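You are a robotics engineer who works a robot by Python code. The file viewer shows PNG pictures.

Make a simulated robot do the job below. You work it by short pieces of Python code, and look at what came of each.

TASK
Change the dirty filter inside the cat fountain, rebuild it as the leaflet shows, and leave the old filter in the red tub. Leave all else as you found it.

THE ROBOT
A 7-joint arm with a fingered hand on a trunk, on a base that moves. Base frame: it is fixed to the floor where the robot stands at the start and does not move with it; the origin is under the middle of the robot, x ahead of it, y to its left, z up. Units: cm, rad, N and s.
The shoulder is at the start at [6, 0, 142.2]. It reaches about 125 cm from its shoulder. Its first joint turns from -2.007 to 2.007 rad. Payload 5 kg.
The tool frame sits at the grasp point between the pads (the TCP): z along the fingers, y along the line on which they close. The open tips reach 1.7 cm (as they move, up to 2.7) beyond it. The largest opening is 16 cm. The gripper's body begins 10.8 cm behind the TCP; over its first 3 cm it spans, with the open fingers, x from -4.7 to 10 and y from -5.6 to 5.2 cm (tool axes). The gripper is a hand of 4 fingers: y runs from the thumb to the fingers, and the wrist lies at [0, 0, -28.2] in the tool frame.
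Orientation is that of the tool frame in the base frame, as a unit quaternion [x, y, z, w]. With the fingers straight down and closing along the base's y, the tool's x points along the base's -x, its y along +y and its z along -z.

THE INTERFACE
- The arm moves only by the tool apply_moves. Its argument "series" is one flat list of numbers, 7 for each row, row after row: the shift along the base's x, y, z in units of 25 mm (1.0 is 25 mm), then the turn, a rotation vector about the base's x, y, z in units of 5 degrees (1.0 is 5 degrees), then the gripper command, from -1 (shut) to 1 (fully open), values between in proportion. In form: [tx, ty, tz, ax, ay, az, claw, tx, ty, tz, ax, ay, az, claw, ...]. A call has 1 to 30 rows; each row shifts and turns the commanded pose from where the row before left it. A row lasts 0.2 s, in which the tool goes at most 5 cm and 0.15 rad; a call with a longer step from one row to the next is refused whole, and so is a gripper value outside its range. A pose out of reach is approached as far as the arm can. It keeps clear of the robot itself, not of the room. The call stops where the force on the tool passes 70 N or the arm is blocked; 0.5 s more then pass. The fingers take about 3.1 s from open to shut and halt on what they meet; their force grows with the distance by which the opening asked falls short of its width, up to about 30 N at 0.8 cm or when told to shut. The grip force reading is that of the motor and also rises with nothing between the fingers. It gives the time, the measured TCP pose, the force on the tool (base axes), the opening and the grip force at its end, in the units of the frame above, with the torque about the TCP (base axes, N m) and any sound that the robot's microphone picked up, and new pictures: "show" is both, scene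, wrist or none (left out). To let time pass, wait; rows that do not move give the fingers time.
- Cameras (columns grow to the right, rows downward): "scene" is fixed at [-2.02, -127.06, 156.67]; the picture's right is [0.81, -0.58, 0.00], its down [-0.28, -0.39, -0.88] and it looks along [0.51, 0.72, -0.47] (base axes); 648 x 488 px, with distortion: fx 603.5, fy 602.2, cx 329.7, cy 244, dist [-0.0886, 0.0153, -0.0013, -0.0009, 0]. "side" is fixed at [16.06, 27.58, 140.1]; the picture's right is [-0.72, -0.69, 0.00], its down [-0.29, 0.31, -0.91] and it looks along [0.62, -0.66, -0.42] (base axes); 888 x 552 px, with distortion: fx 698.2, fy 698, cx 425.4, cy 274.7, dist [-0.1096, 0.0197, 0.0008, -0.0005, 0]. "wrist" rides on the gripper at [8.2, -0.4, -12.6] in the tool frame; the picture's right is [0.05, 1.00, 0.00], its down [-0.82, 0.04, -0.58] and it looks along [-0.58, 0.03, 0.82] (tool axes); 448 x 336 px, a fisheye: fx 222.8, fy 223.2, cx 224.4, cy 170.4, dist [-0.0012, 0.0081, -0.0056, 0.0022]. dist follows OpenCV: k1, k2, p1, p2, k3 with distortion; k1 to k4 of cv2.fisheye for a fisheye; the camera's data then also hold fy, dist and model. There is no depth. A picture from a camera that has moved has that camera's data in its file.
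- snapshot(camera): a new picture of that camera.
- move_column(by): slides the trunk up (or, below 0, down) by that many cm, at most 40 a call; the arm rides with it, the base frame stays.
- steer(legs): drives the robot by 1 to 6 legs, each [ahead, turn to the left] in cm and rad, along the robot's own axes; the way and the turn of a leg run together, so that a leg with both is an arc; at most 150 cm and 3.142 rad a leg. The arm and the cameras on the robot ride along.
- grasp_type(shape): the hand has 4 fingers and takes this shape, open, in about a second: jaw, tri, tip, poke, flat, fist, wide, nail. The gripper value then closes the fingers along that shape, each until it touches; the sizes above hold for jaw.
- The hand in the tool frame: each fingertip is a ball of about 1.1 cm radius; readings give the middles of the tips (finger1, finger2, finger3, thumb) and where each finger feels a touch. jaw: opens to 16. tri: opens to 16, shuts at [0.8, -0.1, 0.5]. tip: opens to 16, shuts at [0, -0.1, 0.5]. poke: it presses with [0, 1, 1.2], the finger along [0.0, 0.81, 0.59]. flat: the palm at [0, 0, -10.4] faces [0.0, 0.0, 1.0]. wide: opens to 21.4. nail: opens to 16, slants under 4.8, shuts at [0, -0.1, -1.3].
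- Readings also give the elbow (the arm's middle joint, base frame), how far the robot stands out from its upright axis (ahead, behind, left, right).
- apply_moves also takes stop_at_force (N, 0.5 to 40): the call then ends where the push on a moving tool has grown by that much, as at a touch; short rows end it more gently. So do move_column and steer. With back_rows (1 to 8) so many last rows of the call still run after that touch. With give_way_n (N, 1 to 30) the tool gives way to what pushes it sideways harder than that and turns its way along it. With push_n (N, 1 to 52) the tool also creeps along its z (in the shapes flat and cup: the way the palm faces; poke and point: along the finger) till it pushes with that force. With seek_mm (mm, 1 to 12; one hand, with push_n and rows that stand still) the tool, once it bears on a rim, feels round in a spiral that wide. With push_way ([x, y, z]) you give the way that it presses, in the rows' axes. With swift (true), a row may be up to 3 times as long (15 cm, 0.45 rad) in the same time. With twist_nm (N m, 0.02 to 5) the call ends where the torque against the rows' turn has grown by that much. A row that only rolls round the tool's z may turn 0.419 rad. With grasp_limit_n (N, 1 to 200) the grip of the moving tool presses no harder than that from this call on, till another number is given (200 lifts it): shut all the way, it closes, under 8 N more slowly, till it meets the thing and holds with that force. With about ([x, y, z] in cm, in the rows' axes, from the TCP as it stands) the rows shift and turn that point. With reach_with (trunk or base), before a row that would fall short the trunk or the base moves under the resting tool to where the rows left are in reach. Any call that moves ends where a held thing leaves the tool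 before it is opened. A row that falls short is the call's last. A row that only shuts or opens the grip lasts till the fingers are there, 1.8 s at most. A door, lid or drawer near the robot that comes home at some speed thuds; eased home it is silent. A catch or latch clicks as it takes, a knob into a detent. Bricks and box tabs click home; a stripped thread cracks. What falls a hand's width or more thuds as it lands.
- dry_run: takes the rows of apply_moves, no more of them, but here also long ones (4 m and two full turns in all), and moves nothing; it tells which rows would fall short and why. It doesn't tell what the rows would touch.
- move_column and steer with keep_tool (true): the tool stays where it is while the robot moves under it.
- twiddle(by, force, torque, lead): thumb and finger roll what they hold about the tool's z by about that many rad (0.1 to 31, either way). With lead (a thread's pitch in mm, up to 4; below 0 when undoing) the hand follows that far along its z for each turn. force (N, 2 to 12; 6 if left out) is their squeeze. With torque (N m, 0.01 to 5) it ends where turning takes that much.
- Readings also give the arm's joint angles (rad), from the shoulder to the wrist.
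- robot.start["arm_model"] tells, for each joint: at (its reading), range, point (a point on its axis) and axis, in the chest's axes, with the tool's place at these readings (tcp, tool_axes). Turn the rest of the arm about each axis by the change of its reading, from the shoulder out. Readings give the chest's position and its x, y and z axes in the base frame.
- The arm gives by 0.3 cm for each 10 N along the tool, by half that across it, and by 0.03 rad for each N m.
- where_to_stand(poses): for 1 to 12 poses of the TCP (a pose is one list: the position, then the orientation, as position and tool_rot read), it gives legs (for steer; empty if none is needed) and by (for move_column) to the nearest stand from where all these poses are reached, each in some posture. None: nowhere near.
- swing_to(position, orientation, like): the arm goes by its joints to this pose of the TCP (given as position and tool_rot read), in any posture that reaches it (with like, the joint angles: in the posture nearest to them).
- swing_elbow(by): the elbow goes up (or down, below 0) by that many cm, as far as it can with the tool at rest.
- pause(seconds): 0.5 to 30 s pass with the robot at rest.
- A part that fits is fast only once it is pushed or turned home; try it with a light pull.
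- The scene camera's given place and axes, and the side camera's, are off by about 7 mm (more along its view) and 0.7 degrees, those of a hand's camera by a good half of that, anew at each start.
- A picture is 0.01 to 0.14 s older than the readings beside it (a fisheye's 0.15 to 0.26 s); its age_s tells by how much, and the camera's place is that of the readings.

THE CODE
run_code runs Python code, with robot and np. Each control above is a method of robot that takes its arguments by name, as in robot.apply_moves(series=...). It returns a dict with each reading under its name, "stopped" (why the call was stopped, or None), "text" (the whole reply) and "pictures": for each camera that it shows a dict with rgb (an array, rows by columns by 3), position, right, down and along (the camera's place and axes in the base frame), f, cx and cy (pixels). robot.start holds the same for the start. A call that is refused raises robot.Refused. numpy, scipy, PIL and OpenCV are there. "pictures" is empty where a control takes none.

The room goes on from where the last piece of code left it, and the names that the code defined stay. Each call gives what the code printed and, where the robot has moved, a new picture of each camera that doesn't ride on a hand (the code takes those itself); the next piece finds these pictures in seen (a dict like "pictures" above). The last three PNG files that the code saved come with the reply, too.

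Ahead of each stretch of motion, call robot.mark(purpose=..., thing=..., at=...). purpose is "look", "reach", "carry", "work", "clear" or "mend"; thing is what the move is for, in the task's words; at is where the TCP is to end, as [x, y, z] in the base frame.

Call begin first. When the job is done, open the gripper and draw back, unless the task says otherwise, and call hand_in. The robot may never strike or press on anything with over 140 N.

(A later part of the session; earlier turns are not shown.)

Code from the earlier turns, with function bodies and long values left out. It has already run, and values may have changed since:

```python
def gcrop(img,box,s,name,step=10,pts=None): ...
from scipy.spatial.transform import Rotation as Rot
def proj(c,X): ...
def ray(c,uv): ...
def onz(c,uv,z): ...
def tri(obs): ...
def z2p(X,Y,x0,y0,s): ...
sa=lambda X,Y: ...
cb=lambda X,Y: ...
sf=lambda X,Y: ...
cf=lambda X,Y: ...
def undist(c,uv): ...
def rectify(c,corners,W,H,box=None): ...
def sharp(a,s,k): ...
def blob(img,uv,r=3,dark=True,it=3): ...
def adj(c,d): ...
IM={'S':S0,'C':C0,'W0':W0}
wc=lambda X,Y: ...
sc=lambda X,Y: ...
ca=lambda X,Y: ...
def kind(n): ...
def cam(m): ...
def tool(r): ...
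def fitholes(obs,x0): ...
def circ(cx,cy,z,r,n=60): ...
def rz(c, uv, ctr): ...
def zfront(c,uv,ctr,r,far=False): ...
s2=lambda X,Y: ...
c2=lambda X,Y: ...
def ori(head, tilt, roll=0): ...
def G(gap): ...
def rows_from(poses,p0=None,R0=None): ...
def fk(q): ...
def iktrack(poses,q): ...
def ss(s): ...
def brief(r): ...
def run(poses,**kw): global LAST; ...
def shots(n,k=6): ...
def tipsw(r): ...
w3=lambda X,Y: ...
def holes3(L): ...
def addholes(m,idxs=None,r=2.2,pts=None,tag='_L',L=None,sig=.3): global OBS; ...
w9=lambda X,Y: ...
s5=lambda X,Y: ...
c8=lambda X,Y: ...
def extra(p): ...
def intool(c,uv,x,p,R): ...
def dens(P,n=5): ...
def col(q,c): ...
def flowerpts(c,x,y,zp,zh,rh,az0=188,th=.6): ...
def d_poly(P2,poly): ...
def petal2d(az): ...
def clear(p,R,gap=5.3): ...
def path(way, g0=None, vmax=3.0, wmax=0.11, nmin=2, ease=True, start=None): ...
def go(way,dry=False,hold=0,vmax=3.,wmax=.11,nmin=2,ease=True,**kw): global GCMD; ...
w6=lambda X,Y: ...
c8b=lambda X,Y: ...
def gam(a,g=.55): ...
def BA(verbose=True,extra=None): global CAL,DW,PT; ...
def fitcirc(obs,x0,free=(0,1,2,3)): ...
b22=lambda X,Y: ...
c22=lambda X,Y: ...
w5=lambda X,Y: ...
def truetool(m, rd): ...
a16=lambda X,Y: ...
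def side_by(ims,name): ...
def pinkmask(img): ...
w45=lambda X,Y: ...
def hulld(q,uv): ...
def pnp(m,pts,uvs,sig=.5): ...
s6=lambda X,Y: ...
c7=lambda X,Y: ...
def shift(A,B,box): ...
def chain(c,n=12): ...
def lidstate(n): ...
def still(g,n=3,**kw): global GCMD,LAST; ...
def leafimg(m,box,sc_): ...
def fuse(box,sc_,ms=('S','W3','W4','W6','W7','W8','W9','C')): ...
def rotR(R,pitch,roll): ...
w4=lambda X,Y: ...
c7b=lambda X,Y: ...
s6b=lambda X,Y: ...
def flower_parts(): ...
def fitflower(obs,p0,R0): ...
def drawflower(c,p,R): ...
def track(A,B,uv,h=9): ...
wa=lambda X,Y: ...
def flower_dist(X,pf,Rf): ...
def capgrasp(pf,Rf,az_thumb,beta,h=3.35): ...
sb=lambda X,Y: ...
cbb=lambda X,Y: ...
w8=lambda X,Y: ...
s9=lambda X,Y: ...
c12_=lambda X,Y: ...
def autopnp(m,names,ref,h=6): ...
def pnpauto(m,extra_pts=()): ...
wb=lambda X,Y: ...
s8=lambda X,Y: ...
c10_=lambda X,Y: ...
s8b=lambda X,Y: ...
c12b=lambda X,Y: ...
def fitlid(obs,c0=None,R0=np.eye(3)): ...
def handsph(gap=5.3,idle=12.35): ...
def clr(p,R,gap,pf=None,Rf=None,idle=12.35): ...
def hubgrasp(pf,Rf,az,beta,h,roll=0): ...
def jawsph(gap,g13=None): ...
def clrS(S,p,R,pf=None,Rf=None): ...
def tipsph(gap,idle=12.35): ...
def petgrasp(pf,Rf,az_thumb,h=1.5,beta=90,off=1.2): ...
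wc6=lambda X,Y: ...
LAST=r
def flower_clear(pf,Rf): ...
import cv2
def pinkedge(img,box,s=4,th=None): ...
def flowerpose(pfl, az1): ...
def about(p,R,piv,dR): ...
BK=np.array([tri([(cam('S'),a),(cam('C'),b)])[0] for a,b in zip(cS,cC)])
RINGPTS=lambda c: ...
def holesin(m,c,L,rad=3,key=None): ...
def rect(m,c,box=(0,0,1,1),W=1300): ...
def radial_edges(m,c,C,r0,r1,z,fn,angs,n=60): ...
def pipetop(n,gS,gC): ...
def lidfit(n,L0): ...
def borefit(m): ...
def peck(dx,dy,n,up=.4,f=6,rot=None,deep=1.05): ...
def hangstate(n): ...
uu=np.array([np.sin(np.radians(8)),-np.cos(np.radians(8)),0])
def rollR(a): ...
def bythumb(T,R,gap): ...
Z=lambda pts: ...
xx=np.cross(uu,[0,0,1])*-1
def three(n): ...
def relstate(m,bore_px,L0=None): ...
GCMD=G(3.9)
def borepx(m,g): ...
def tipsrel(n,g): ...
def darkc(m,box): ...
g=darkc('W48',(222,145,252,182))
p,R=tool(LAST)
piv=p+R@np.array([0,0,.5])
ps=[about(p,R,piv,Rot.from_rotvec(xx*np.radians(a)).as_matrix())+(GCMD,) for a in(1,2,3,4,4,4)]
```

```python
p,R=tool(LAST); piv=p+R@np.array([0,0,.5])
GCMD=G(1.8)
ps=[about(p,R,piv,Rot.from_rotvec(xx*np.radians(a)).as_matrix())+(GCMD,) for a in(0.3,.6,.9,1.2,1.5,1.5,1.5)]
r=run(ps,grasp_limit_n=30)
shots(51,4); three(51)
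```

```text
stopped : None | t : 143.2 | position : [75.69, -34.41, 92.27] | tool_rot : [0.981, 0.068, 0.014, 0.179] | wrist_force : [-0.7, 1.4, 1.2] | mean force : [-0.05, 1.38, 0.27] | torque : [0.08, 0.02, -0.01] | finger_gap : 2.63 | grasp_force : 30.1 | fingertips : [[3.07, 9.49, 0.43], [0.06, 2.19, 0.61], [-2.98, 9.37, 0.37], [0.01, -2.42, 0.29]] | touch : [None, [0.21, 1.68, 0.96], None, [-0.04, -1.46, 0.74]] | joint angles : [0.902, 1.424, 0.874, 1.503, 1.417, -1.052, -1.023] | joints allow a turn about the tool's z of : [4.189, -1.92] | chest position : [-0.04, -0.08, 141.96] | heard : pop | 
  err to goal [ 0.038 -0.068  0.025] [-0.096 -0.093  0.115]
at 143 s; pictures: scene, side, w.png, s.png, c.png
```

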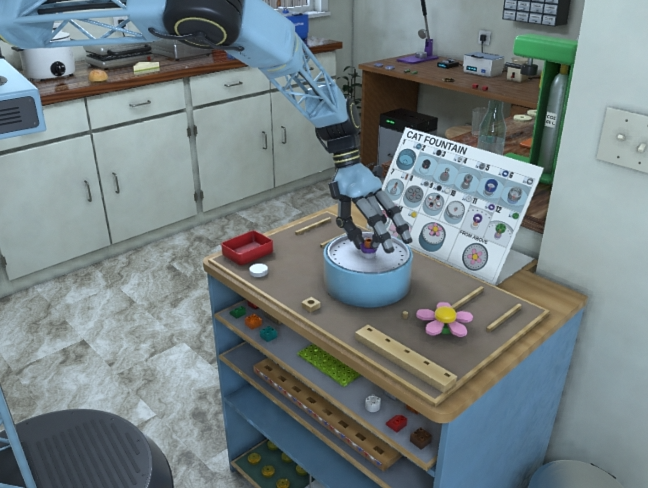

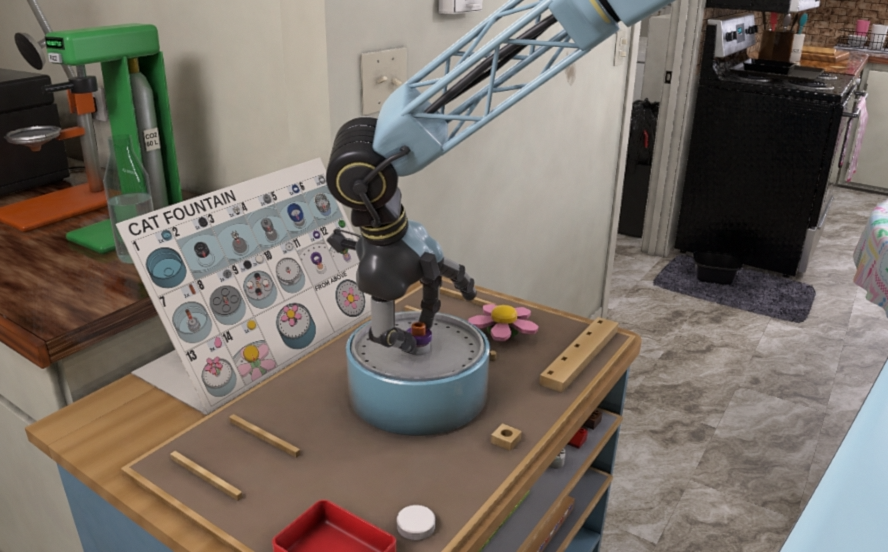

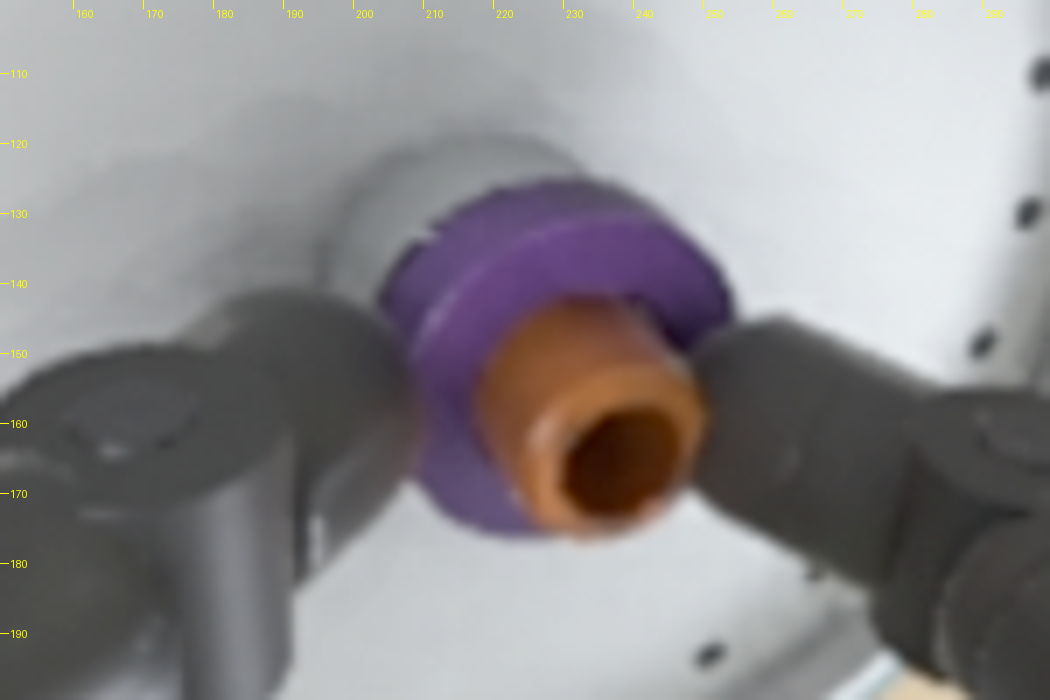

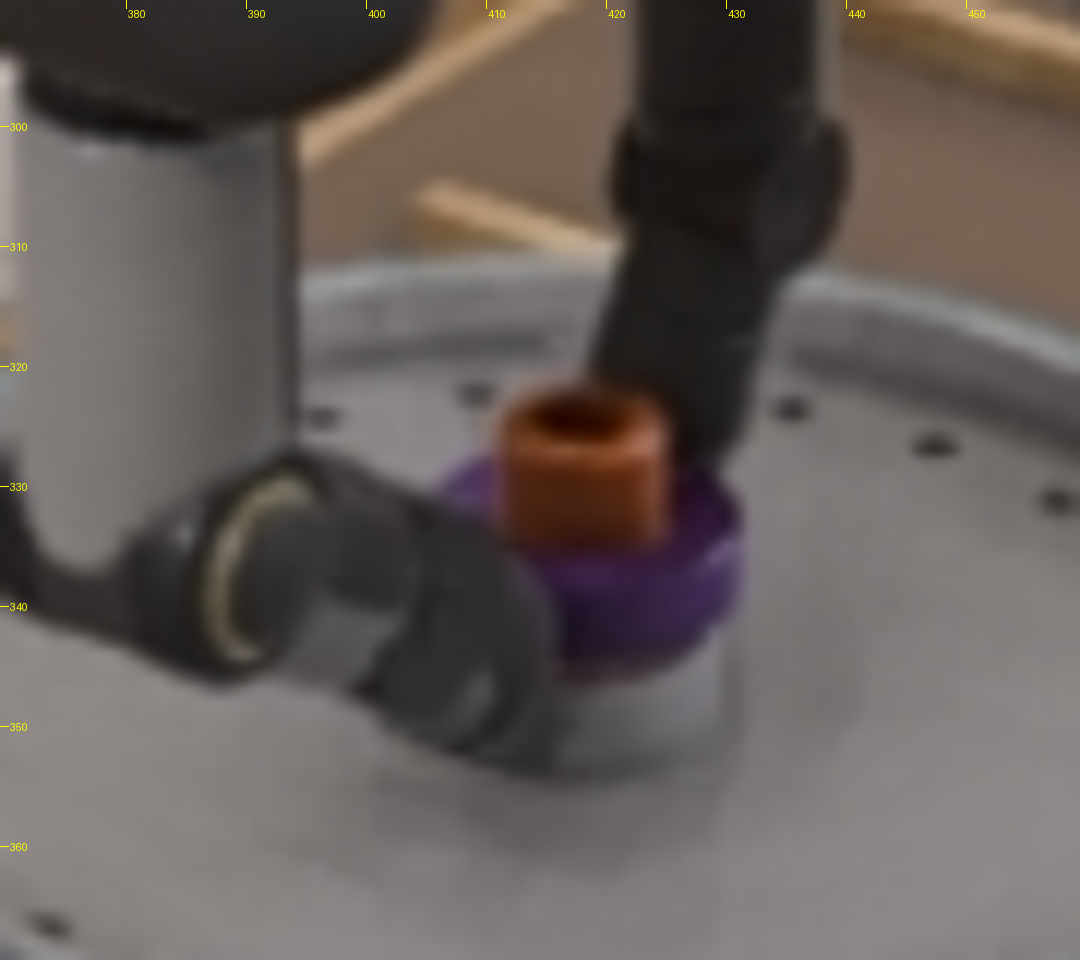

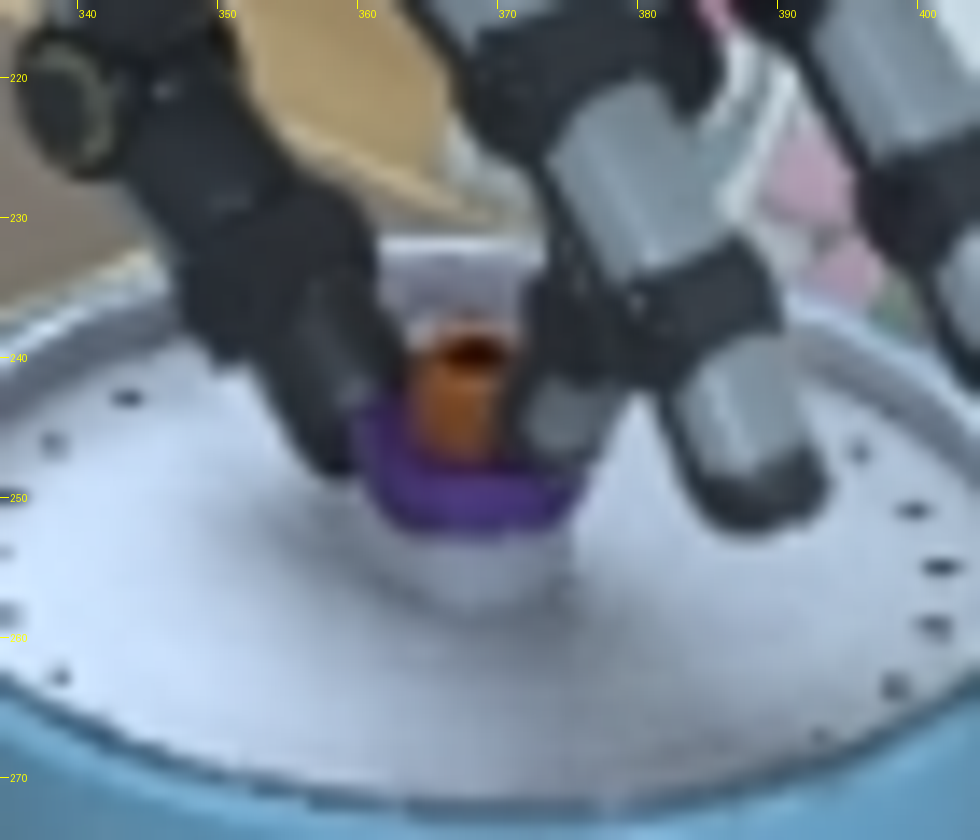

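```python
p,R=tool(LAST)
Rg=rollR(2.5); pg=np.array([75.76,-34.95,91.3])
robot.mark(purpose='reach',thing='purple ring',at=[float(v) for v in pg])
r=run([(p,R,G(4.8))],grasp_limit_n=12); GCMD=G(4.8)
way=[((p+pg)/2+[0,0,.1],rollR(11.5),GCMD),(pg,Rg,GCMD)]
for q,Q,g in path(way,vmax=1,wmax=.08): print(q.round(2),clrS(tipsph(4.8),q,Q))
r=go(way,vmax=1,wmax=.08,hold=2)
shots(52,4); three(52)
g=darkc('W52',(212,163,248,192)); tipsrel(52,g); print(pipetop(52,(417.3,324.7),(368.2,239.6)))
```

```text
stopped : None | t : 144.7 | position : [75.7, -34.44, 92.26] | tool_rot : [0.981, 0.068, 0.013, 0.181] | wrist_force : [-1.5, 1.0, 0.1] | mean force : [-0.03, 0.78, -0.06] | torque : [0.0, -0.01, 0.02] | finger_gap : 4.84 | grasp_force : 0.0 | fingertips : [[2.96, 12.12, -1.23], [0.1, 3.47, 0.61], [-3.07, 12.32, -1.38], [0.0, -3.79, 0.31]] | joint angles : [0.902, 1.424, 0.873, 1.503, 1.414, -1.052, -1.019] | joints allow a turn about the tool's z of : [4.189, -1.92] | chest position : [-0.04, -0.09, 141.95] | 
  err to goal [ 0.01 -0.03 -0.01] [-0.233  0.097 -0.024]
[ 75.7  -34.49  92.19] {'bowl': 3.9, 'lid': 0.3, 'ring': 0.65, 'pipe': 1.14}
[ 75.71 -34.57  92.07] {'bowl': 4.15, 'lid': 0.35, 'ring': 0.65, 'pipe': 1.25}
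[ 75.72 -34.67  91.9 ] {'bowl': 4.42, 'lid': 0.38, 'ring': 0.5, 'pipe': 1.24}
[ 75.74 -34.78  91.69] {'bowl': 4.42, 'lid': 0.39, 'ring': 0.43, 'pipe': 1.19}
[ 75.75 -34.88  91.47] {'bowl': 3.73, 'lid': 0.37, 'ring': 0.46, 'pipe': 1.14}
[ 75.76 -34.95  91.3 ] {'bowl': 3.29, 'lid': 0.34, 'ring': 0.49, 'pipe': 1.09}
stopped : None | t : 146.4 | position : [75.67, -35.07, 91.41] | tool_rot : [0.997, 0.069, 0.001, 0.022] | wrist_force : [0.3, 0.5, -0.1] | mean force : [0.2, -0.07, 0.12] | torque : [0.01, 0.0, 0.0] | finger_gap : 4.85 | grasp_force : 0.0 | fingertips : [[3.0, 12.44, -1.38], [0.1, 3.47, 0.61], [-2.99, 12.32, -1.41], [0.0, -3.79, 0.31]] | joint angles : [1.011, 1.52, 1.011, 1.347, 1.716, -1.047, -1.415] | joints allow a turn about the tool's z of : [4.538, -1.571] | chest position : [-0.05, -0.09, 141.96] | 
  err to goal [-0.09 -0.12  0.11] [-0.032  0.056 -0.083]
W52 lid [ 75.88 -34.88  89.05] [ 0.6  0.1 -0.3] 14 0.3 pipe top [ 75.86 -34.84  92.82]
thumb -3.57 -0.22 -1.89 over floor 1.88
f2 3.7 -0.23 -1.87 over floor 1.9
(array([ 75.86, -34.82,  92.6 ]), array([416.9, 325.2]), array([368.6, 240. ]), [[0.0, 0.0], [0.0, -0.0]])
at 146 s; pictures: scene, side, w.png, s.png, c.png
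```

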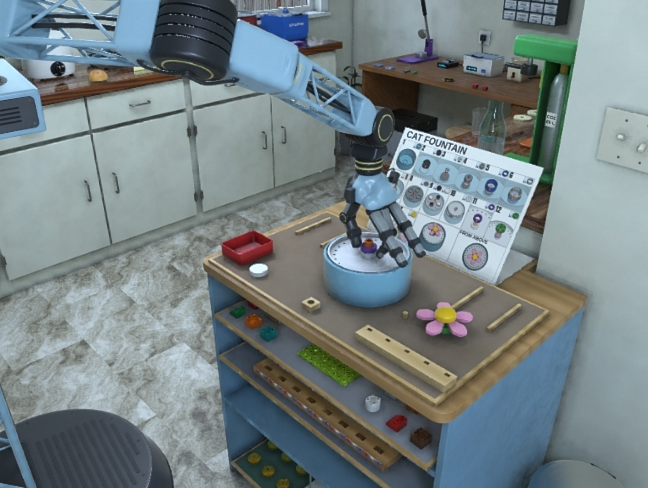

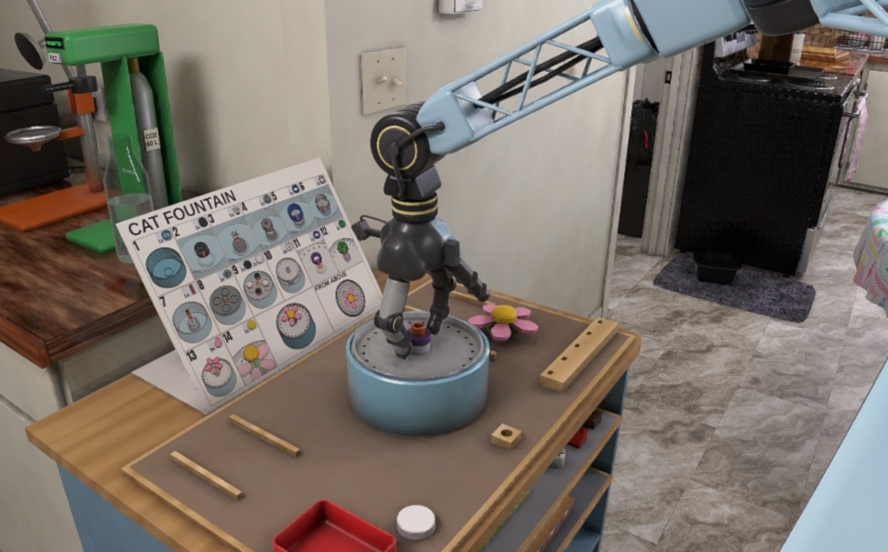

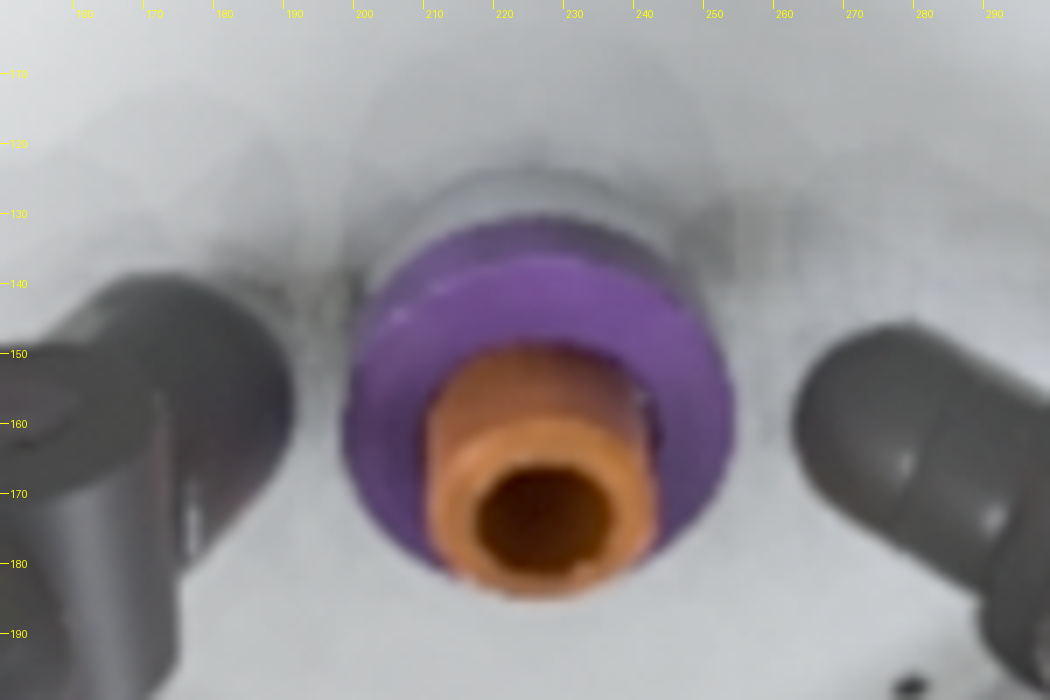

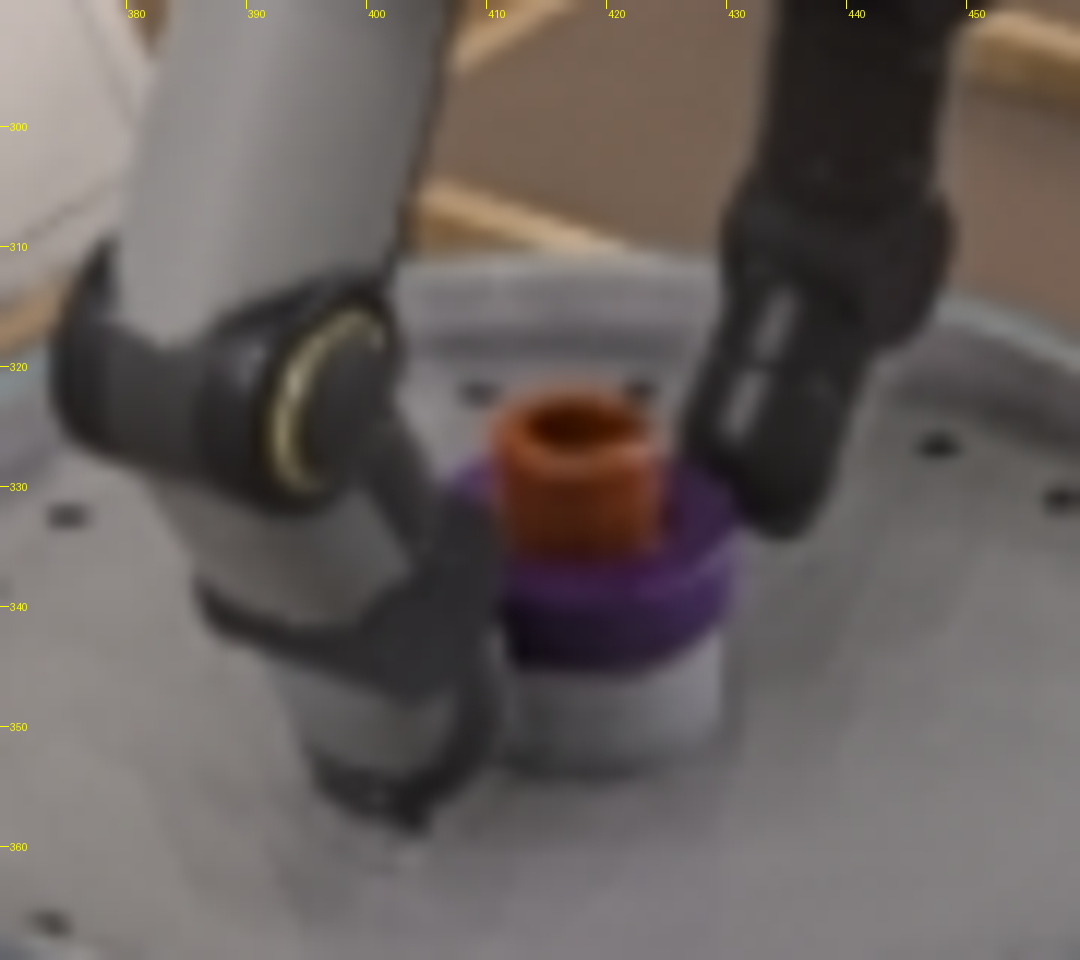

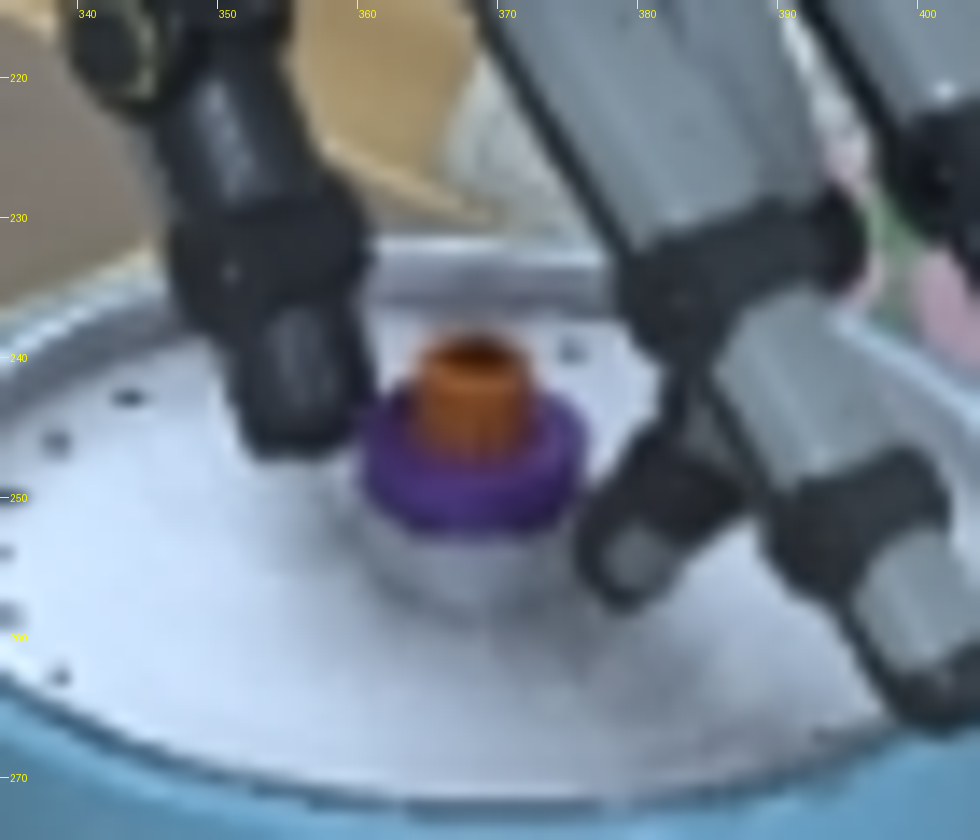

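```python
p,R=tool(LAST); q=p+.17*xx-.05*uu
r=run([(q,R,G(4.3)),(q,R,G(4.3)),(q,R,G(2.9))],grasp_limit_n=10); GCMD=G(2.9)
p,R=tool(LAST)
robot.mark(purpose='carry',thing='purple ring',at=[59.6,-35.2,83.3])
r=run([(p+[0,0,dz],R,GCMD) for dz in(.15,.3,.5,.5,.5)],stop_at_force=8)
shots(53,4); three(53); print(pipetop(53,(417.3,324.7),(368.2,239.6)))
```

```text
stopped : None | t : 148.3 | position : [75.88, -34.87, 91.29] | tool_rot : [0.997, 0.069, 0.001, 0.022] | wrist_force : [-0.2, 0.1, -0.2] | mean force : [-0.07, 0.02, 0.17] | torque : [0.02, 0.0, -0.03] | finger_gap : 3.49 | grasp_force : 10.0 | fingertips : [[3.08, 11.04, -0.45], [0.02, 2.49, 0.52], [-2.97, 11.02, -0.25], [-0.08, -2.85, 0.35]] | touch : [None, [0.04, 1.85, 0.49], None, [0.07, -1.92, 0.42]] | joint angles : [1.005, 1.522, 1.011, 1.342, 1.716, -1.047, -1.415] | joints allow a turn about the tool's z of : [4.538, -1.571] | chest position : [-0.04, -0.1, 141.95] | 
  err to goal [ 0.049  0.127 -0.12 ] [0. 0. 0.]
stopped : None | t : 149.5 | position : [75.76, -34.82, 91.75] | tool_rot : [0.997, 0.069, 0.001, 0.022] | wrist_force : [-0.1, 0.4, -0.8] | mean force : [0.41, 0.18, 0.29] | torque : [-0.01, -0.04, 0.0] | finger_gap : 3.46 | grasp_force : 9.9 | fingertips : [[2.99, 9.43, 0.43], [0.02, 2.49, 0.52], [-2.99, 10.06, 0.31], [-0.08, -2.85, 0.35]] | touch : [None, [-0.11, 1.8, 0.46], None, [0.0, -1.9, 0.43]] | joint angles : [1.009, 1.515, 1.012, 1.349, 1.717, -1.051, -1.414] | joints allow a turn about the tool's z of : [4.538, -1.571] | chest position : [-0.03, -0.1, 141.95] | 
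  err to goal [-0.12  0.05 -0.04] [0. 0. 0.]
(array([ 75.85, -34.79,  92.6 ]), array([416.8, 325.3]), array([368.5, 240. ]), [[0.0, 0.0], [0.0, -0.0]])
at 150 s; pictures: scene, side, w.png, s.png, c.png
```

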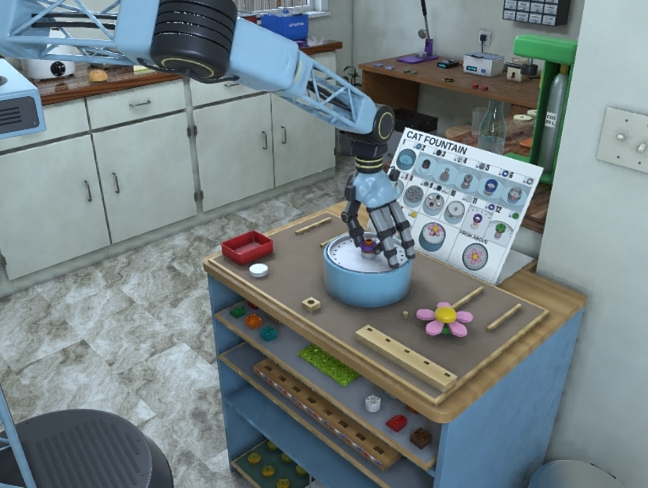

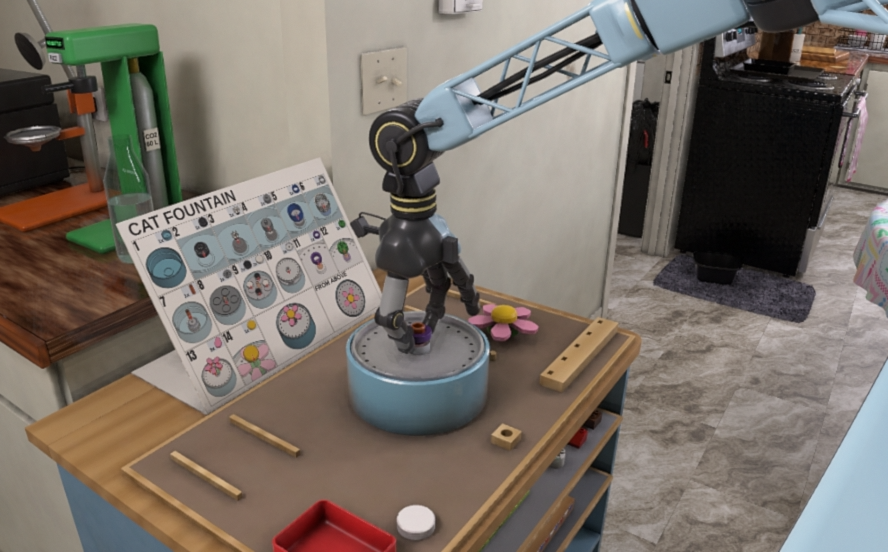

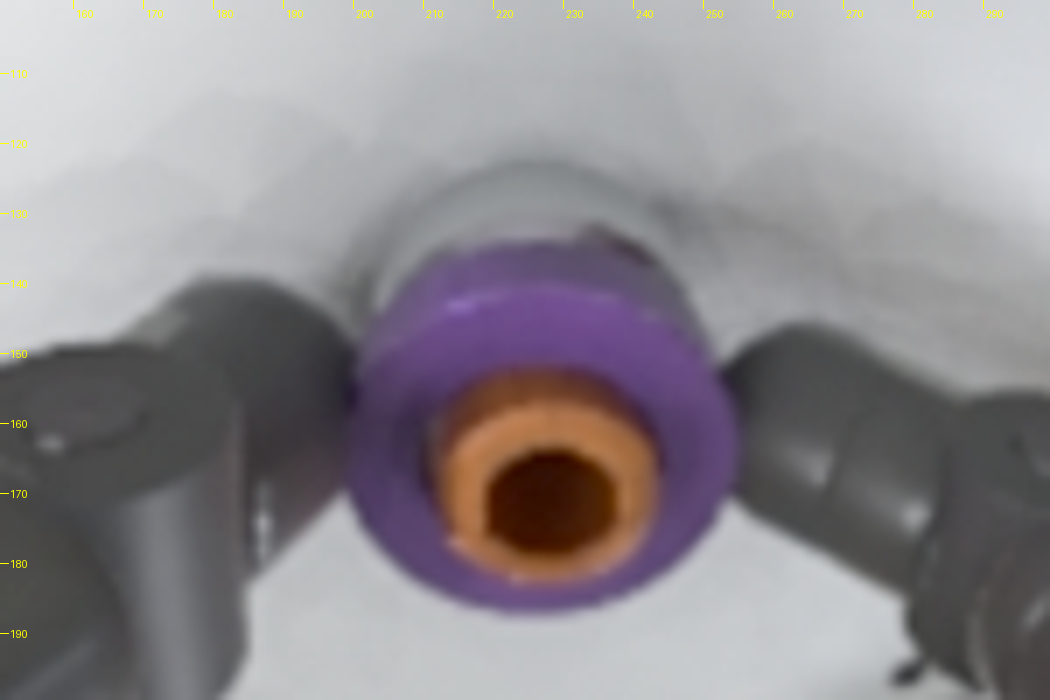

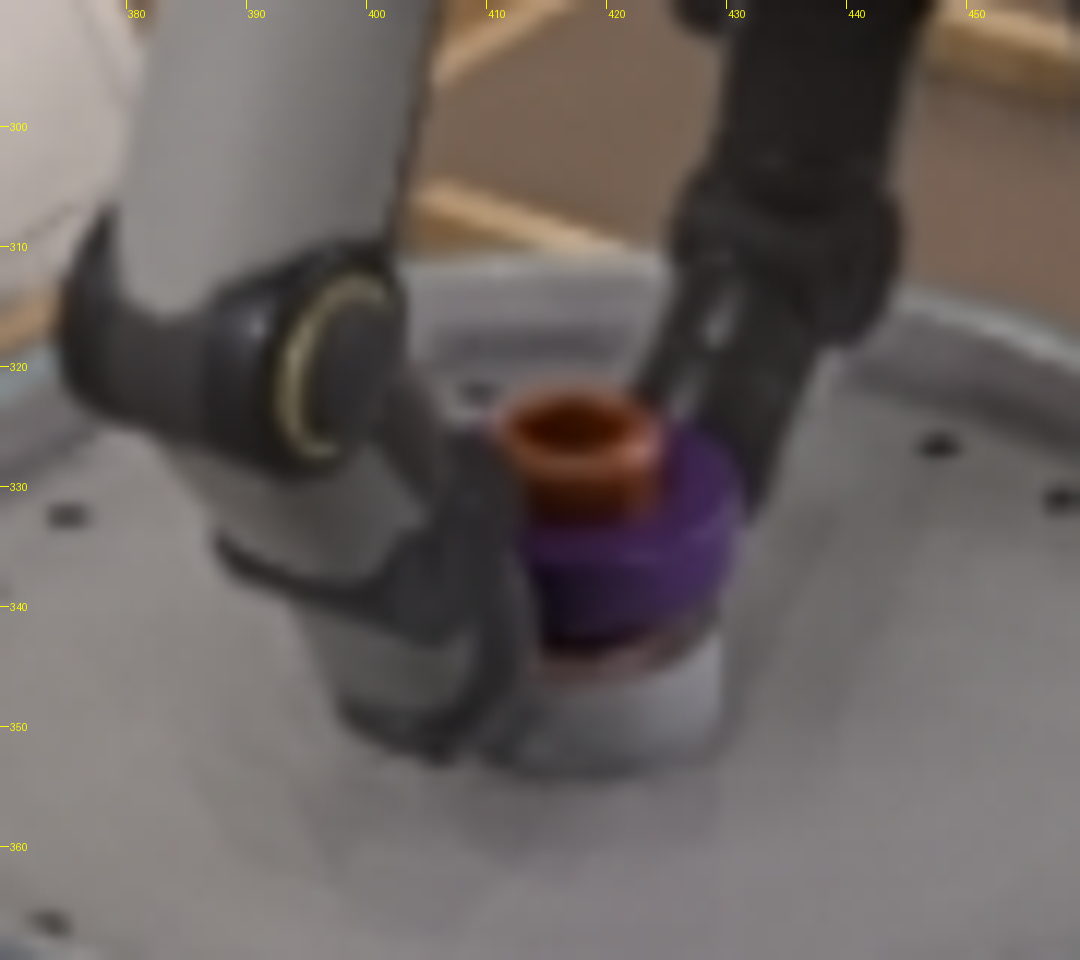

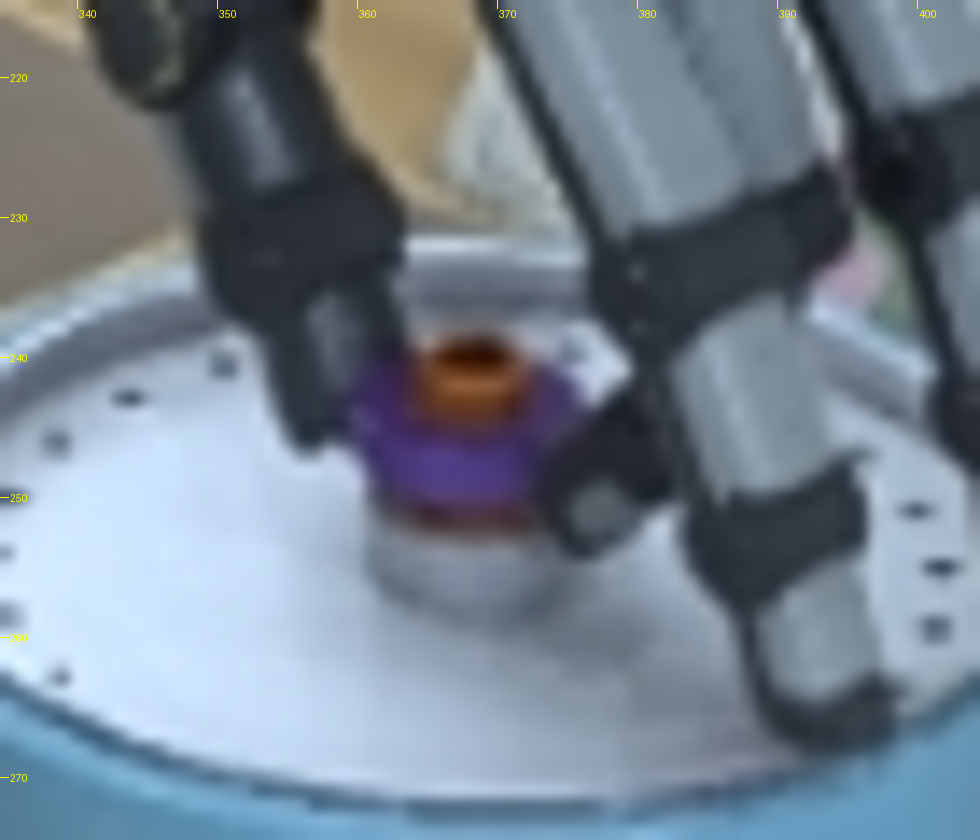

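```python
p,R=tool(LAST); RGRIP=R.copy()
pb=np.array([59.61,-35.2,83.3])
way=[(p+[0,0,2.4],R,GCMD),(p+[-2.5,0,4.3],R,GCMD),(np.array([63.5,-35.1,95]),R,GCMD),(pb+[.1,0,6.5],R,GCMD),(pb+[0,0,1.0],R,GCMD)]
ps=go(way,dry=True,vmax=2.6)
for q,Q,g in ps: print(q.round(1),clrS(tipsph(3.5,9.5),q,Q))
```

```text
14 every row is in reach
[ 75.8 -34.8  93. ] {'bowl': 2.72, 'lid': 2.11, 'ring': 0.53, 'pipe': 0.57}
[ 75.7 -34.8  94.4] {'bowl': 4.04, 'lid': 3.46, 'ring': 1.69, 'pipe': 0.92}
[ 74.3 -34.8  95.8] {'bowl': 5.37, 'lid': 4.82, 'ring': 2.92, 'pipe': 2.21}
[ 72.3 -34.8  96. ] {'bowl': 5.64, 'lid': 5.1, 'ring': 3.54, 'pipe': 3.15}
[ 70.  -34.9  95.9] {'bowl': 4.59, 'lid': 3.96, 'ring': 4.68, 'pipe': 4.75}
[ 67.4 -35.   95.7] {'bowl': 3.87, 'lid': 3.5, 'ring': 6.59, 'pipe': 6.86}
[ 64.9 -35.1  95.3] {'bowl': 3.56, 'lid': 3.49, 'ring': 8.65, 'pipe': 9.03}
[ 63.  -35.1  94.8] {'bowl': 3.76, 'lid': 3.95, 'ring': 10.28, 'pipe': 10.81}
[ 61.1 -35.2  93.1] {'bowl': 4.0, 'lid': 4.63, 'ring': 11.36, 'pipe': 11.71}
[ 59.9 -35.2  90.9] {'bowl': 4.32, 'lid': 4.81, 'ring': 11.56, 'pipe': 10.98}
[ 59.7 -35.2  88.9] {'bowl': 3.78, 'lid': 4.31, 'ring': 10.37, 'pipe': 9.51}
[ 59.6 -35.2  87.1] {'bowl': 3.22, 'lid': 3.78, 'ring': 8.89, 'pipe': 8.18}
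[ 59.6 -35.2  85.6] {'bowl': 2.76, 'lid': 3.35, 'ring': 7.65, 'pipe': 7.11}
[ 59.6 -35.2  84.3] {'bowl': 2.43, 'lid': 3.07, 'ring': 6.74, 'pipe': 6.37}
at 150 s; pictures: scene, side
```

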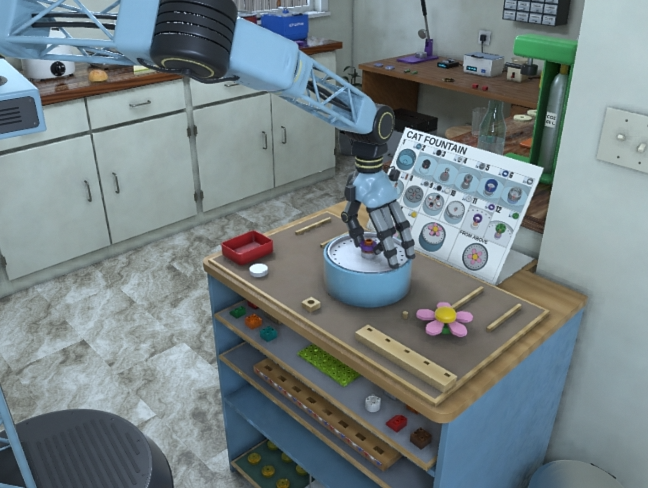

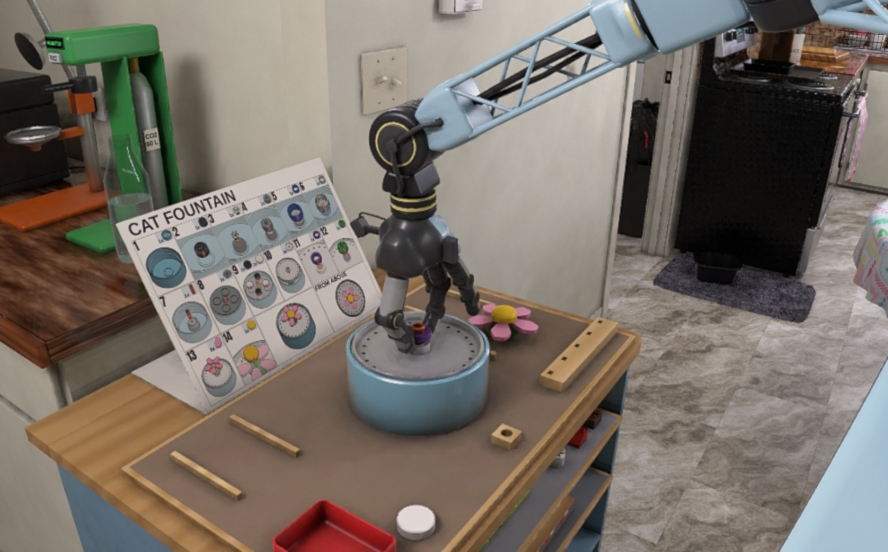

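```python
p,R=tool(LAST)
ps=[(p+[0,0,dz],R,GCMD) for dz in(.5,1.2,2.0,2.9)]+path([(p+[-2.5,0,4.4],R,GCMD)]+way[2:],vmax=2.6,start=(p+[0,0,2.9],R))
ps+=[ps[-1]]*2
r=run(ps)
shots(54,4)
RP=lambda c:np.r_[circ(c[0],c[1],c[2]+.5,1.87,n=40),circ(c[0],c[1],c[2]-.5,1.87,n=40)]
p,R=tool(LAST); rc=p+R@[0,-.05,.5]; print(rc)
gcrop(gam(IM['W54']['rgb'],.7),(150,100,300,220),7,'w.png',pts=col(proj(cam('W54'),np.r_[RP(rc),dens(np.c_[BK[:,:2],[82.25]*4],6)]),(0,255,0)))
gcrop(IM['S54']['rgb'],(470,385,550,460),12,'s.png',pts=col(proj(cam('S'),RP(rc)),(0,255,0)))
gcrop(IM['C54']['rgb'],(285,270,345,325),14,'c.png',pts=col(proj(cam('C'),RP(rc)),(0,255,0)))
```

```text
stopped : None | t : 153.4 | position : [59.65, -35.28, 84.58] | tool_rot : [0.997, 0.07, -0.001, 0.02] | wrist_force : [-0.4, 0.5, 0.1] | mean force : [0.07, -0.23, -0.18] | torque : [0.01, -0.01, -0.01] | finger_gap : 3.4 | grasp_force : 9.6 | fingertips : [[3.01, 9.41, 0.49], [0.03, 2.58, 0.63], [-3.01, 9.77, 0.35], [0.02, -2.84, 0.42]] | touch : [None, [-0.01, 1.97, 0.52], None, [-0.03, -1.81, 0.42]] | joint angles : [1.223, 1.513, 0.874, 1.695, 1.494, -0.89, -1.22] | joints allow a turn about the tool's z of : [4.189, -1.745] | chest position : [0.02, 0.15, 142.06] | 
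  err to goal [ 0.04 -0.08  0.28] [0.213 0.247 0.11 ]
[ 59.643 -35.251  84.078]
at 153 s; pictures: scene, side, w.png, s.png, c.png
```

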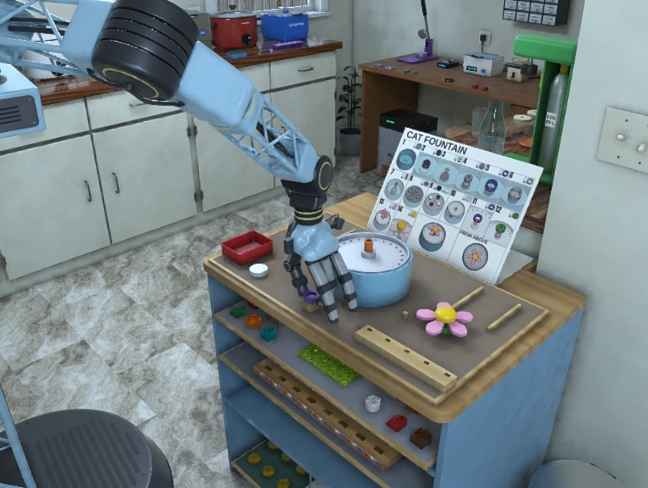

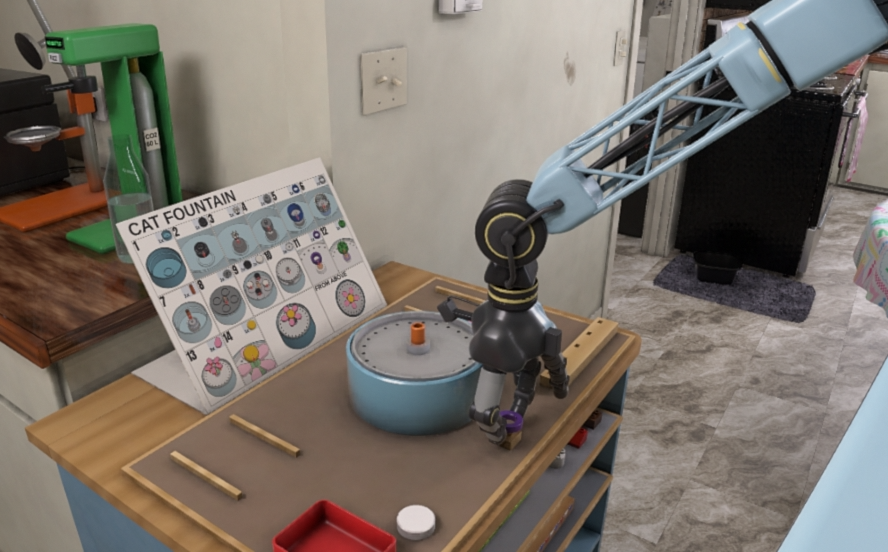

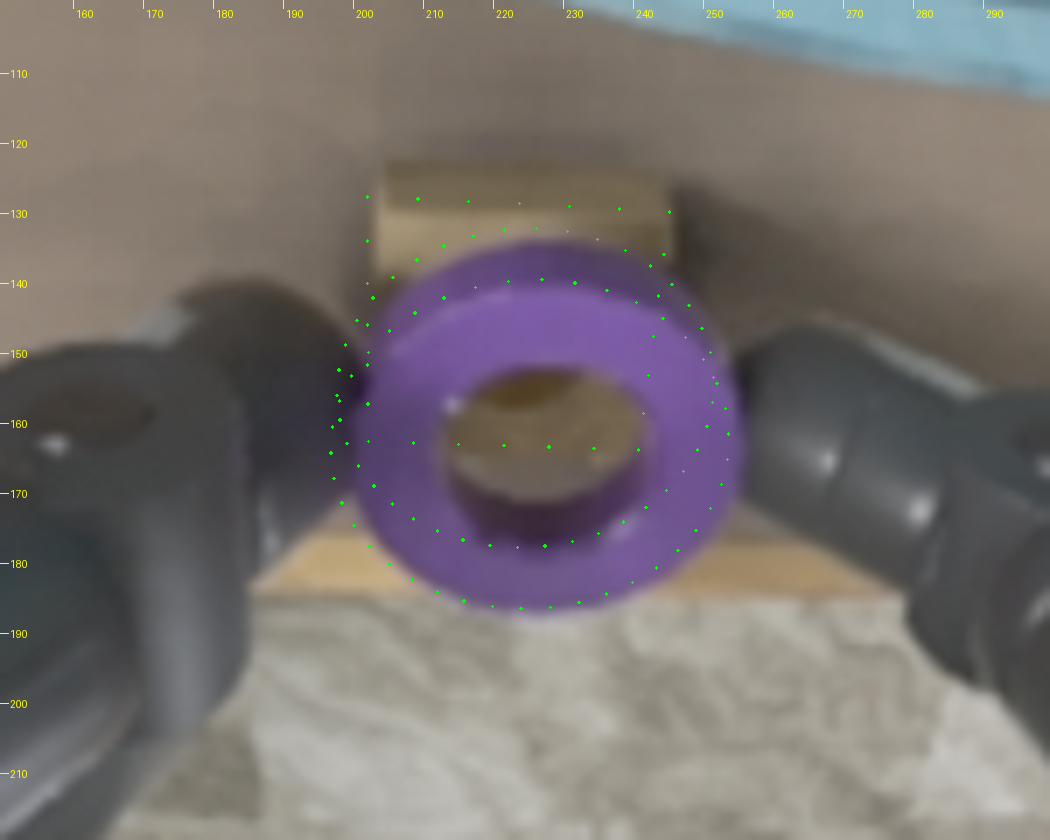

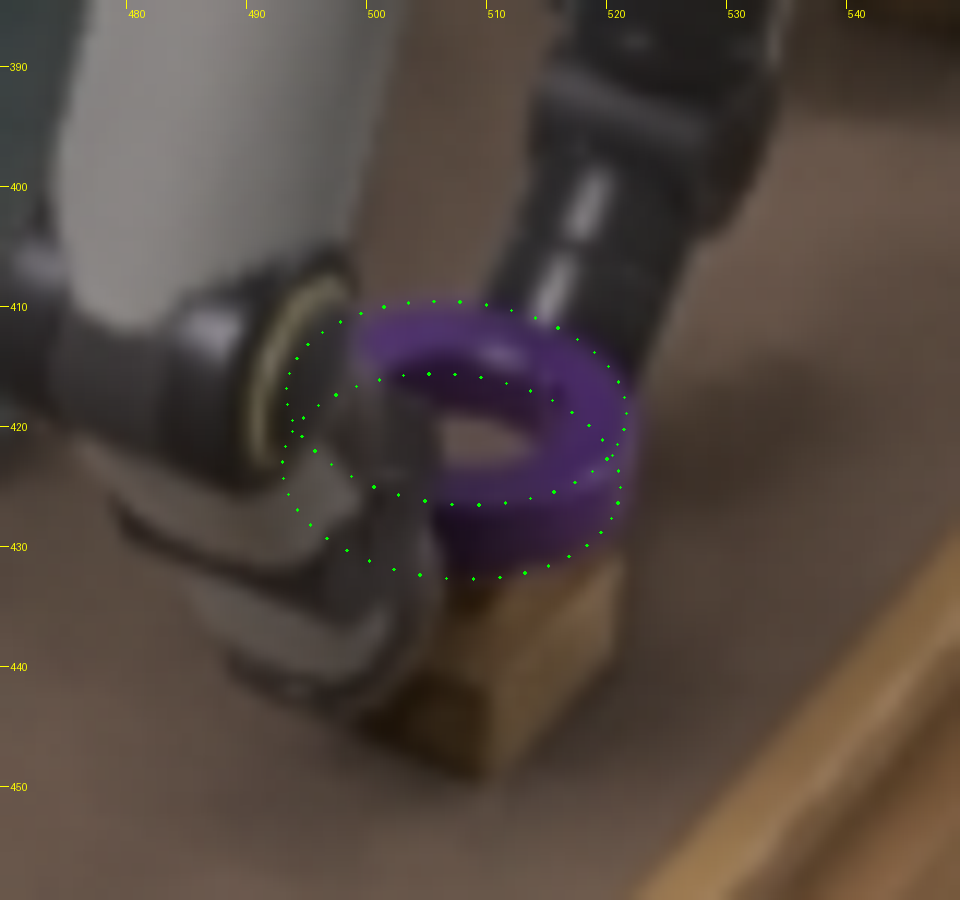

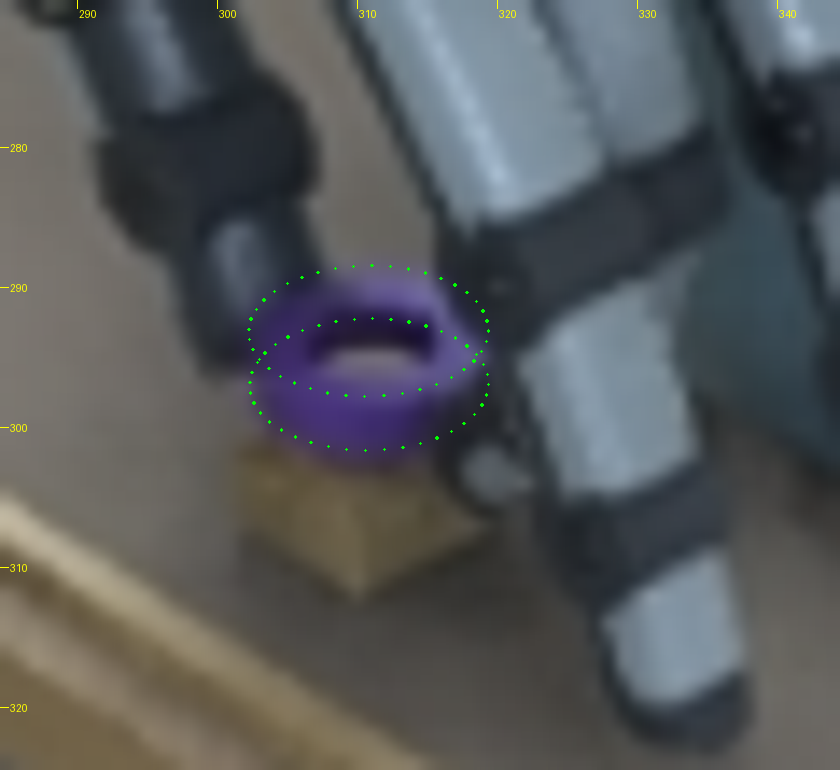

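```python
p,R=tool(LAST); d=np.array([-.02,.2,0])
r=run([(p+d-[0,0,dz],R,GCMD) for dz in(.45,.8,1.0,1.15,1.3,1.45,1.6,1.75)],stop_at_force=2.5)
PRING,RRING=tool(LAST)
shots(55,2)
print(r['stopped'])
if r['stopped']:
    robot.mark(purpose='clear',thing='purple ring',at=[61,-35.1,95])
    r=still(G(5.2),1)
    shots(56,3)
    gcrop(gam(IM['W56']['rgb'],.7),(150,100,300,220),7,'w.png')
    gcrop(IM['S56']['rgb'],(470,385,550,460),12,'s.png')
    gcrop(IM['C56']['rgb'],(285,270,345,325),14,'c.png')
```

```text
stopped : stopped in row 7: the force on the tool changed by as much as was asked; the commanded pose now lies on the row's line, as far along as the tool got | t : 155.3 | position : [59.61, -35.1, 83.15] | tool_rot : [0.997, 0.07, 0.0, 0.021] | wrist_force : [-0.6, 0.9, 1.1] | torque : [0.0, 0.0, -0.02] | finger_gap : 3.38 | grasp_force : 9.9 | fingertips : [[3.01, 9.41, 0.49], [0.03, 2.58, 0.63], [-2.99, 9.59, 0.41], [-0.01, -2.76, 0.29]] | touch : [None, [-0.02, 1.8, 0.53], None, [-0.02, -1.84, 0.43]] | joint angles : [1.213, 1.529, 0.86, 1.681, 1.482, -0.88, -1.213] | joints allow a turn about the tool's z of : [4.189, -1.745] | chest position : [-0.0, 0.16, 142.06] | stopped in row 7 : the force on the tool changed by as much as was asked; the commanded pose now lies on the row's line, as far along as the tool got | 
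  err to goal [-0.02 -0.02  0.32] [-0.106 -0.122  0.002]
stopped in row 7: the force on the tool changed by as much as was asked; the commanded pose now lies on the row's line, as far along as the tool got
stopped : None | t : 157.0 | position : [59.61, -35.11, 83.11] | tool_rot : [0.997, 0.07, 0.0, 0.021] | wrist_force : [0.7, 0.3, -0.2] | mean force : [0.11, 0.09, 0.74] | torque : [-0.02, 0.02, 0.0] | finger_gap : 5.25 | grasp_force : 0.1 | fingertips : [[2.99, 12.4, -1.39], [-0.06, 3.56, 0.57], [-3.0, 12.43, -1.38], [-0.01, -3.83, 0.44]] | joint angles : [1.213, 1.529, 0.86, 1.681, 1.482, -0.878, -1.215] | joints allow a turn about the tool's z of : [4.189, -1.745] | chest position : [0.01, 0.15, 142.06] |
at 157 s; pictures: scene, side, w.png, s.png, c.png
```

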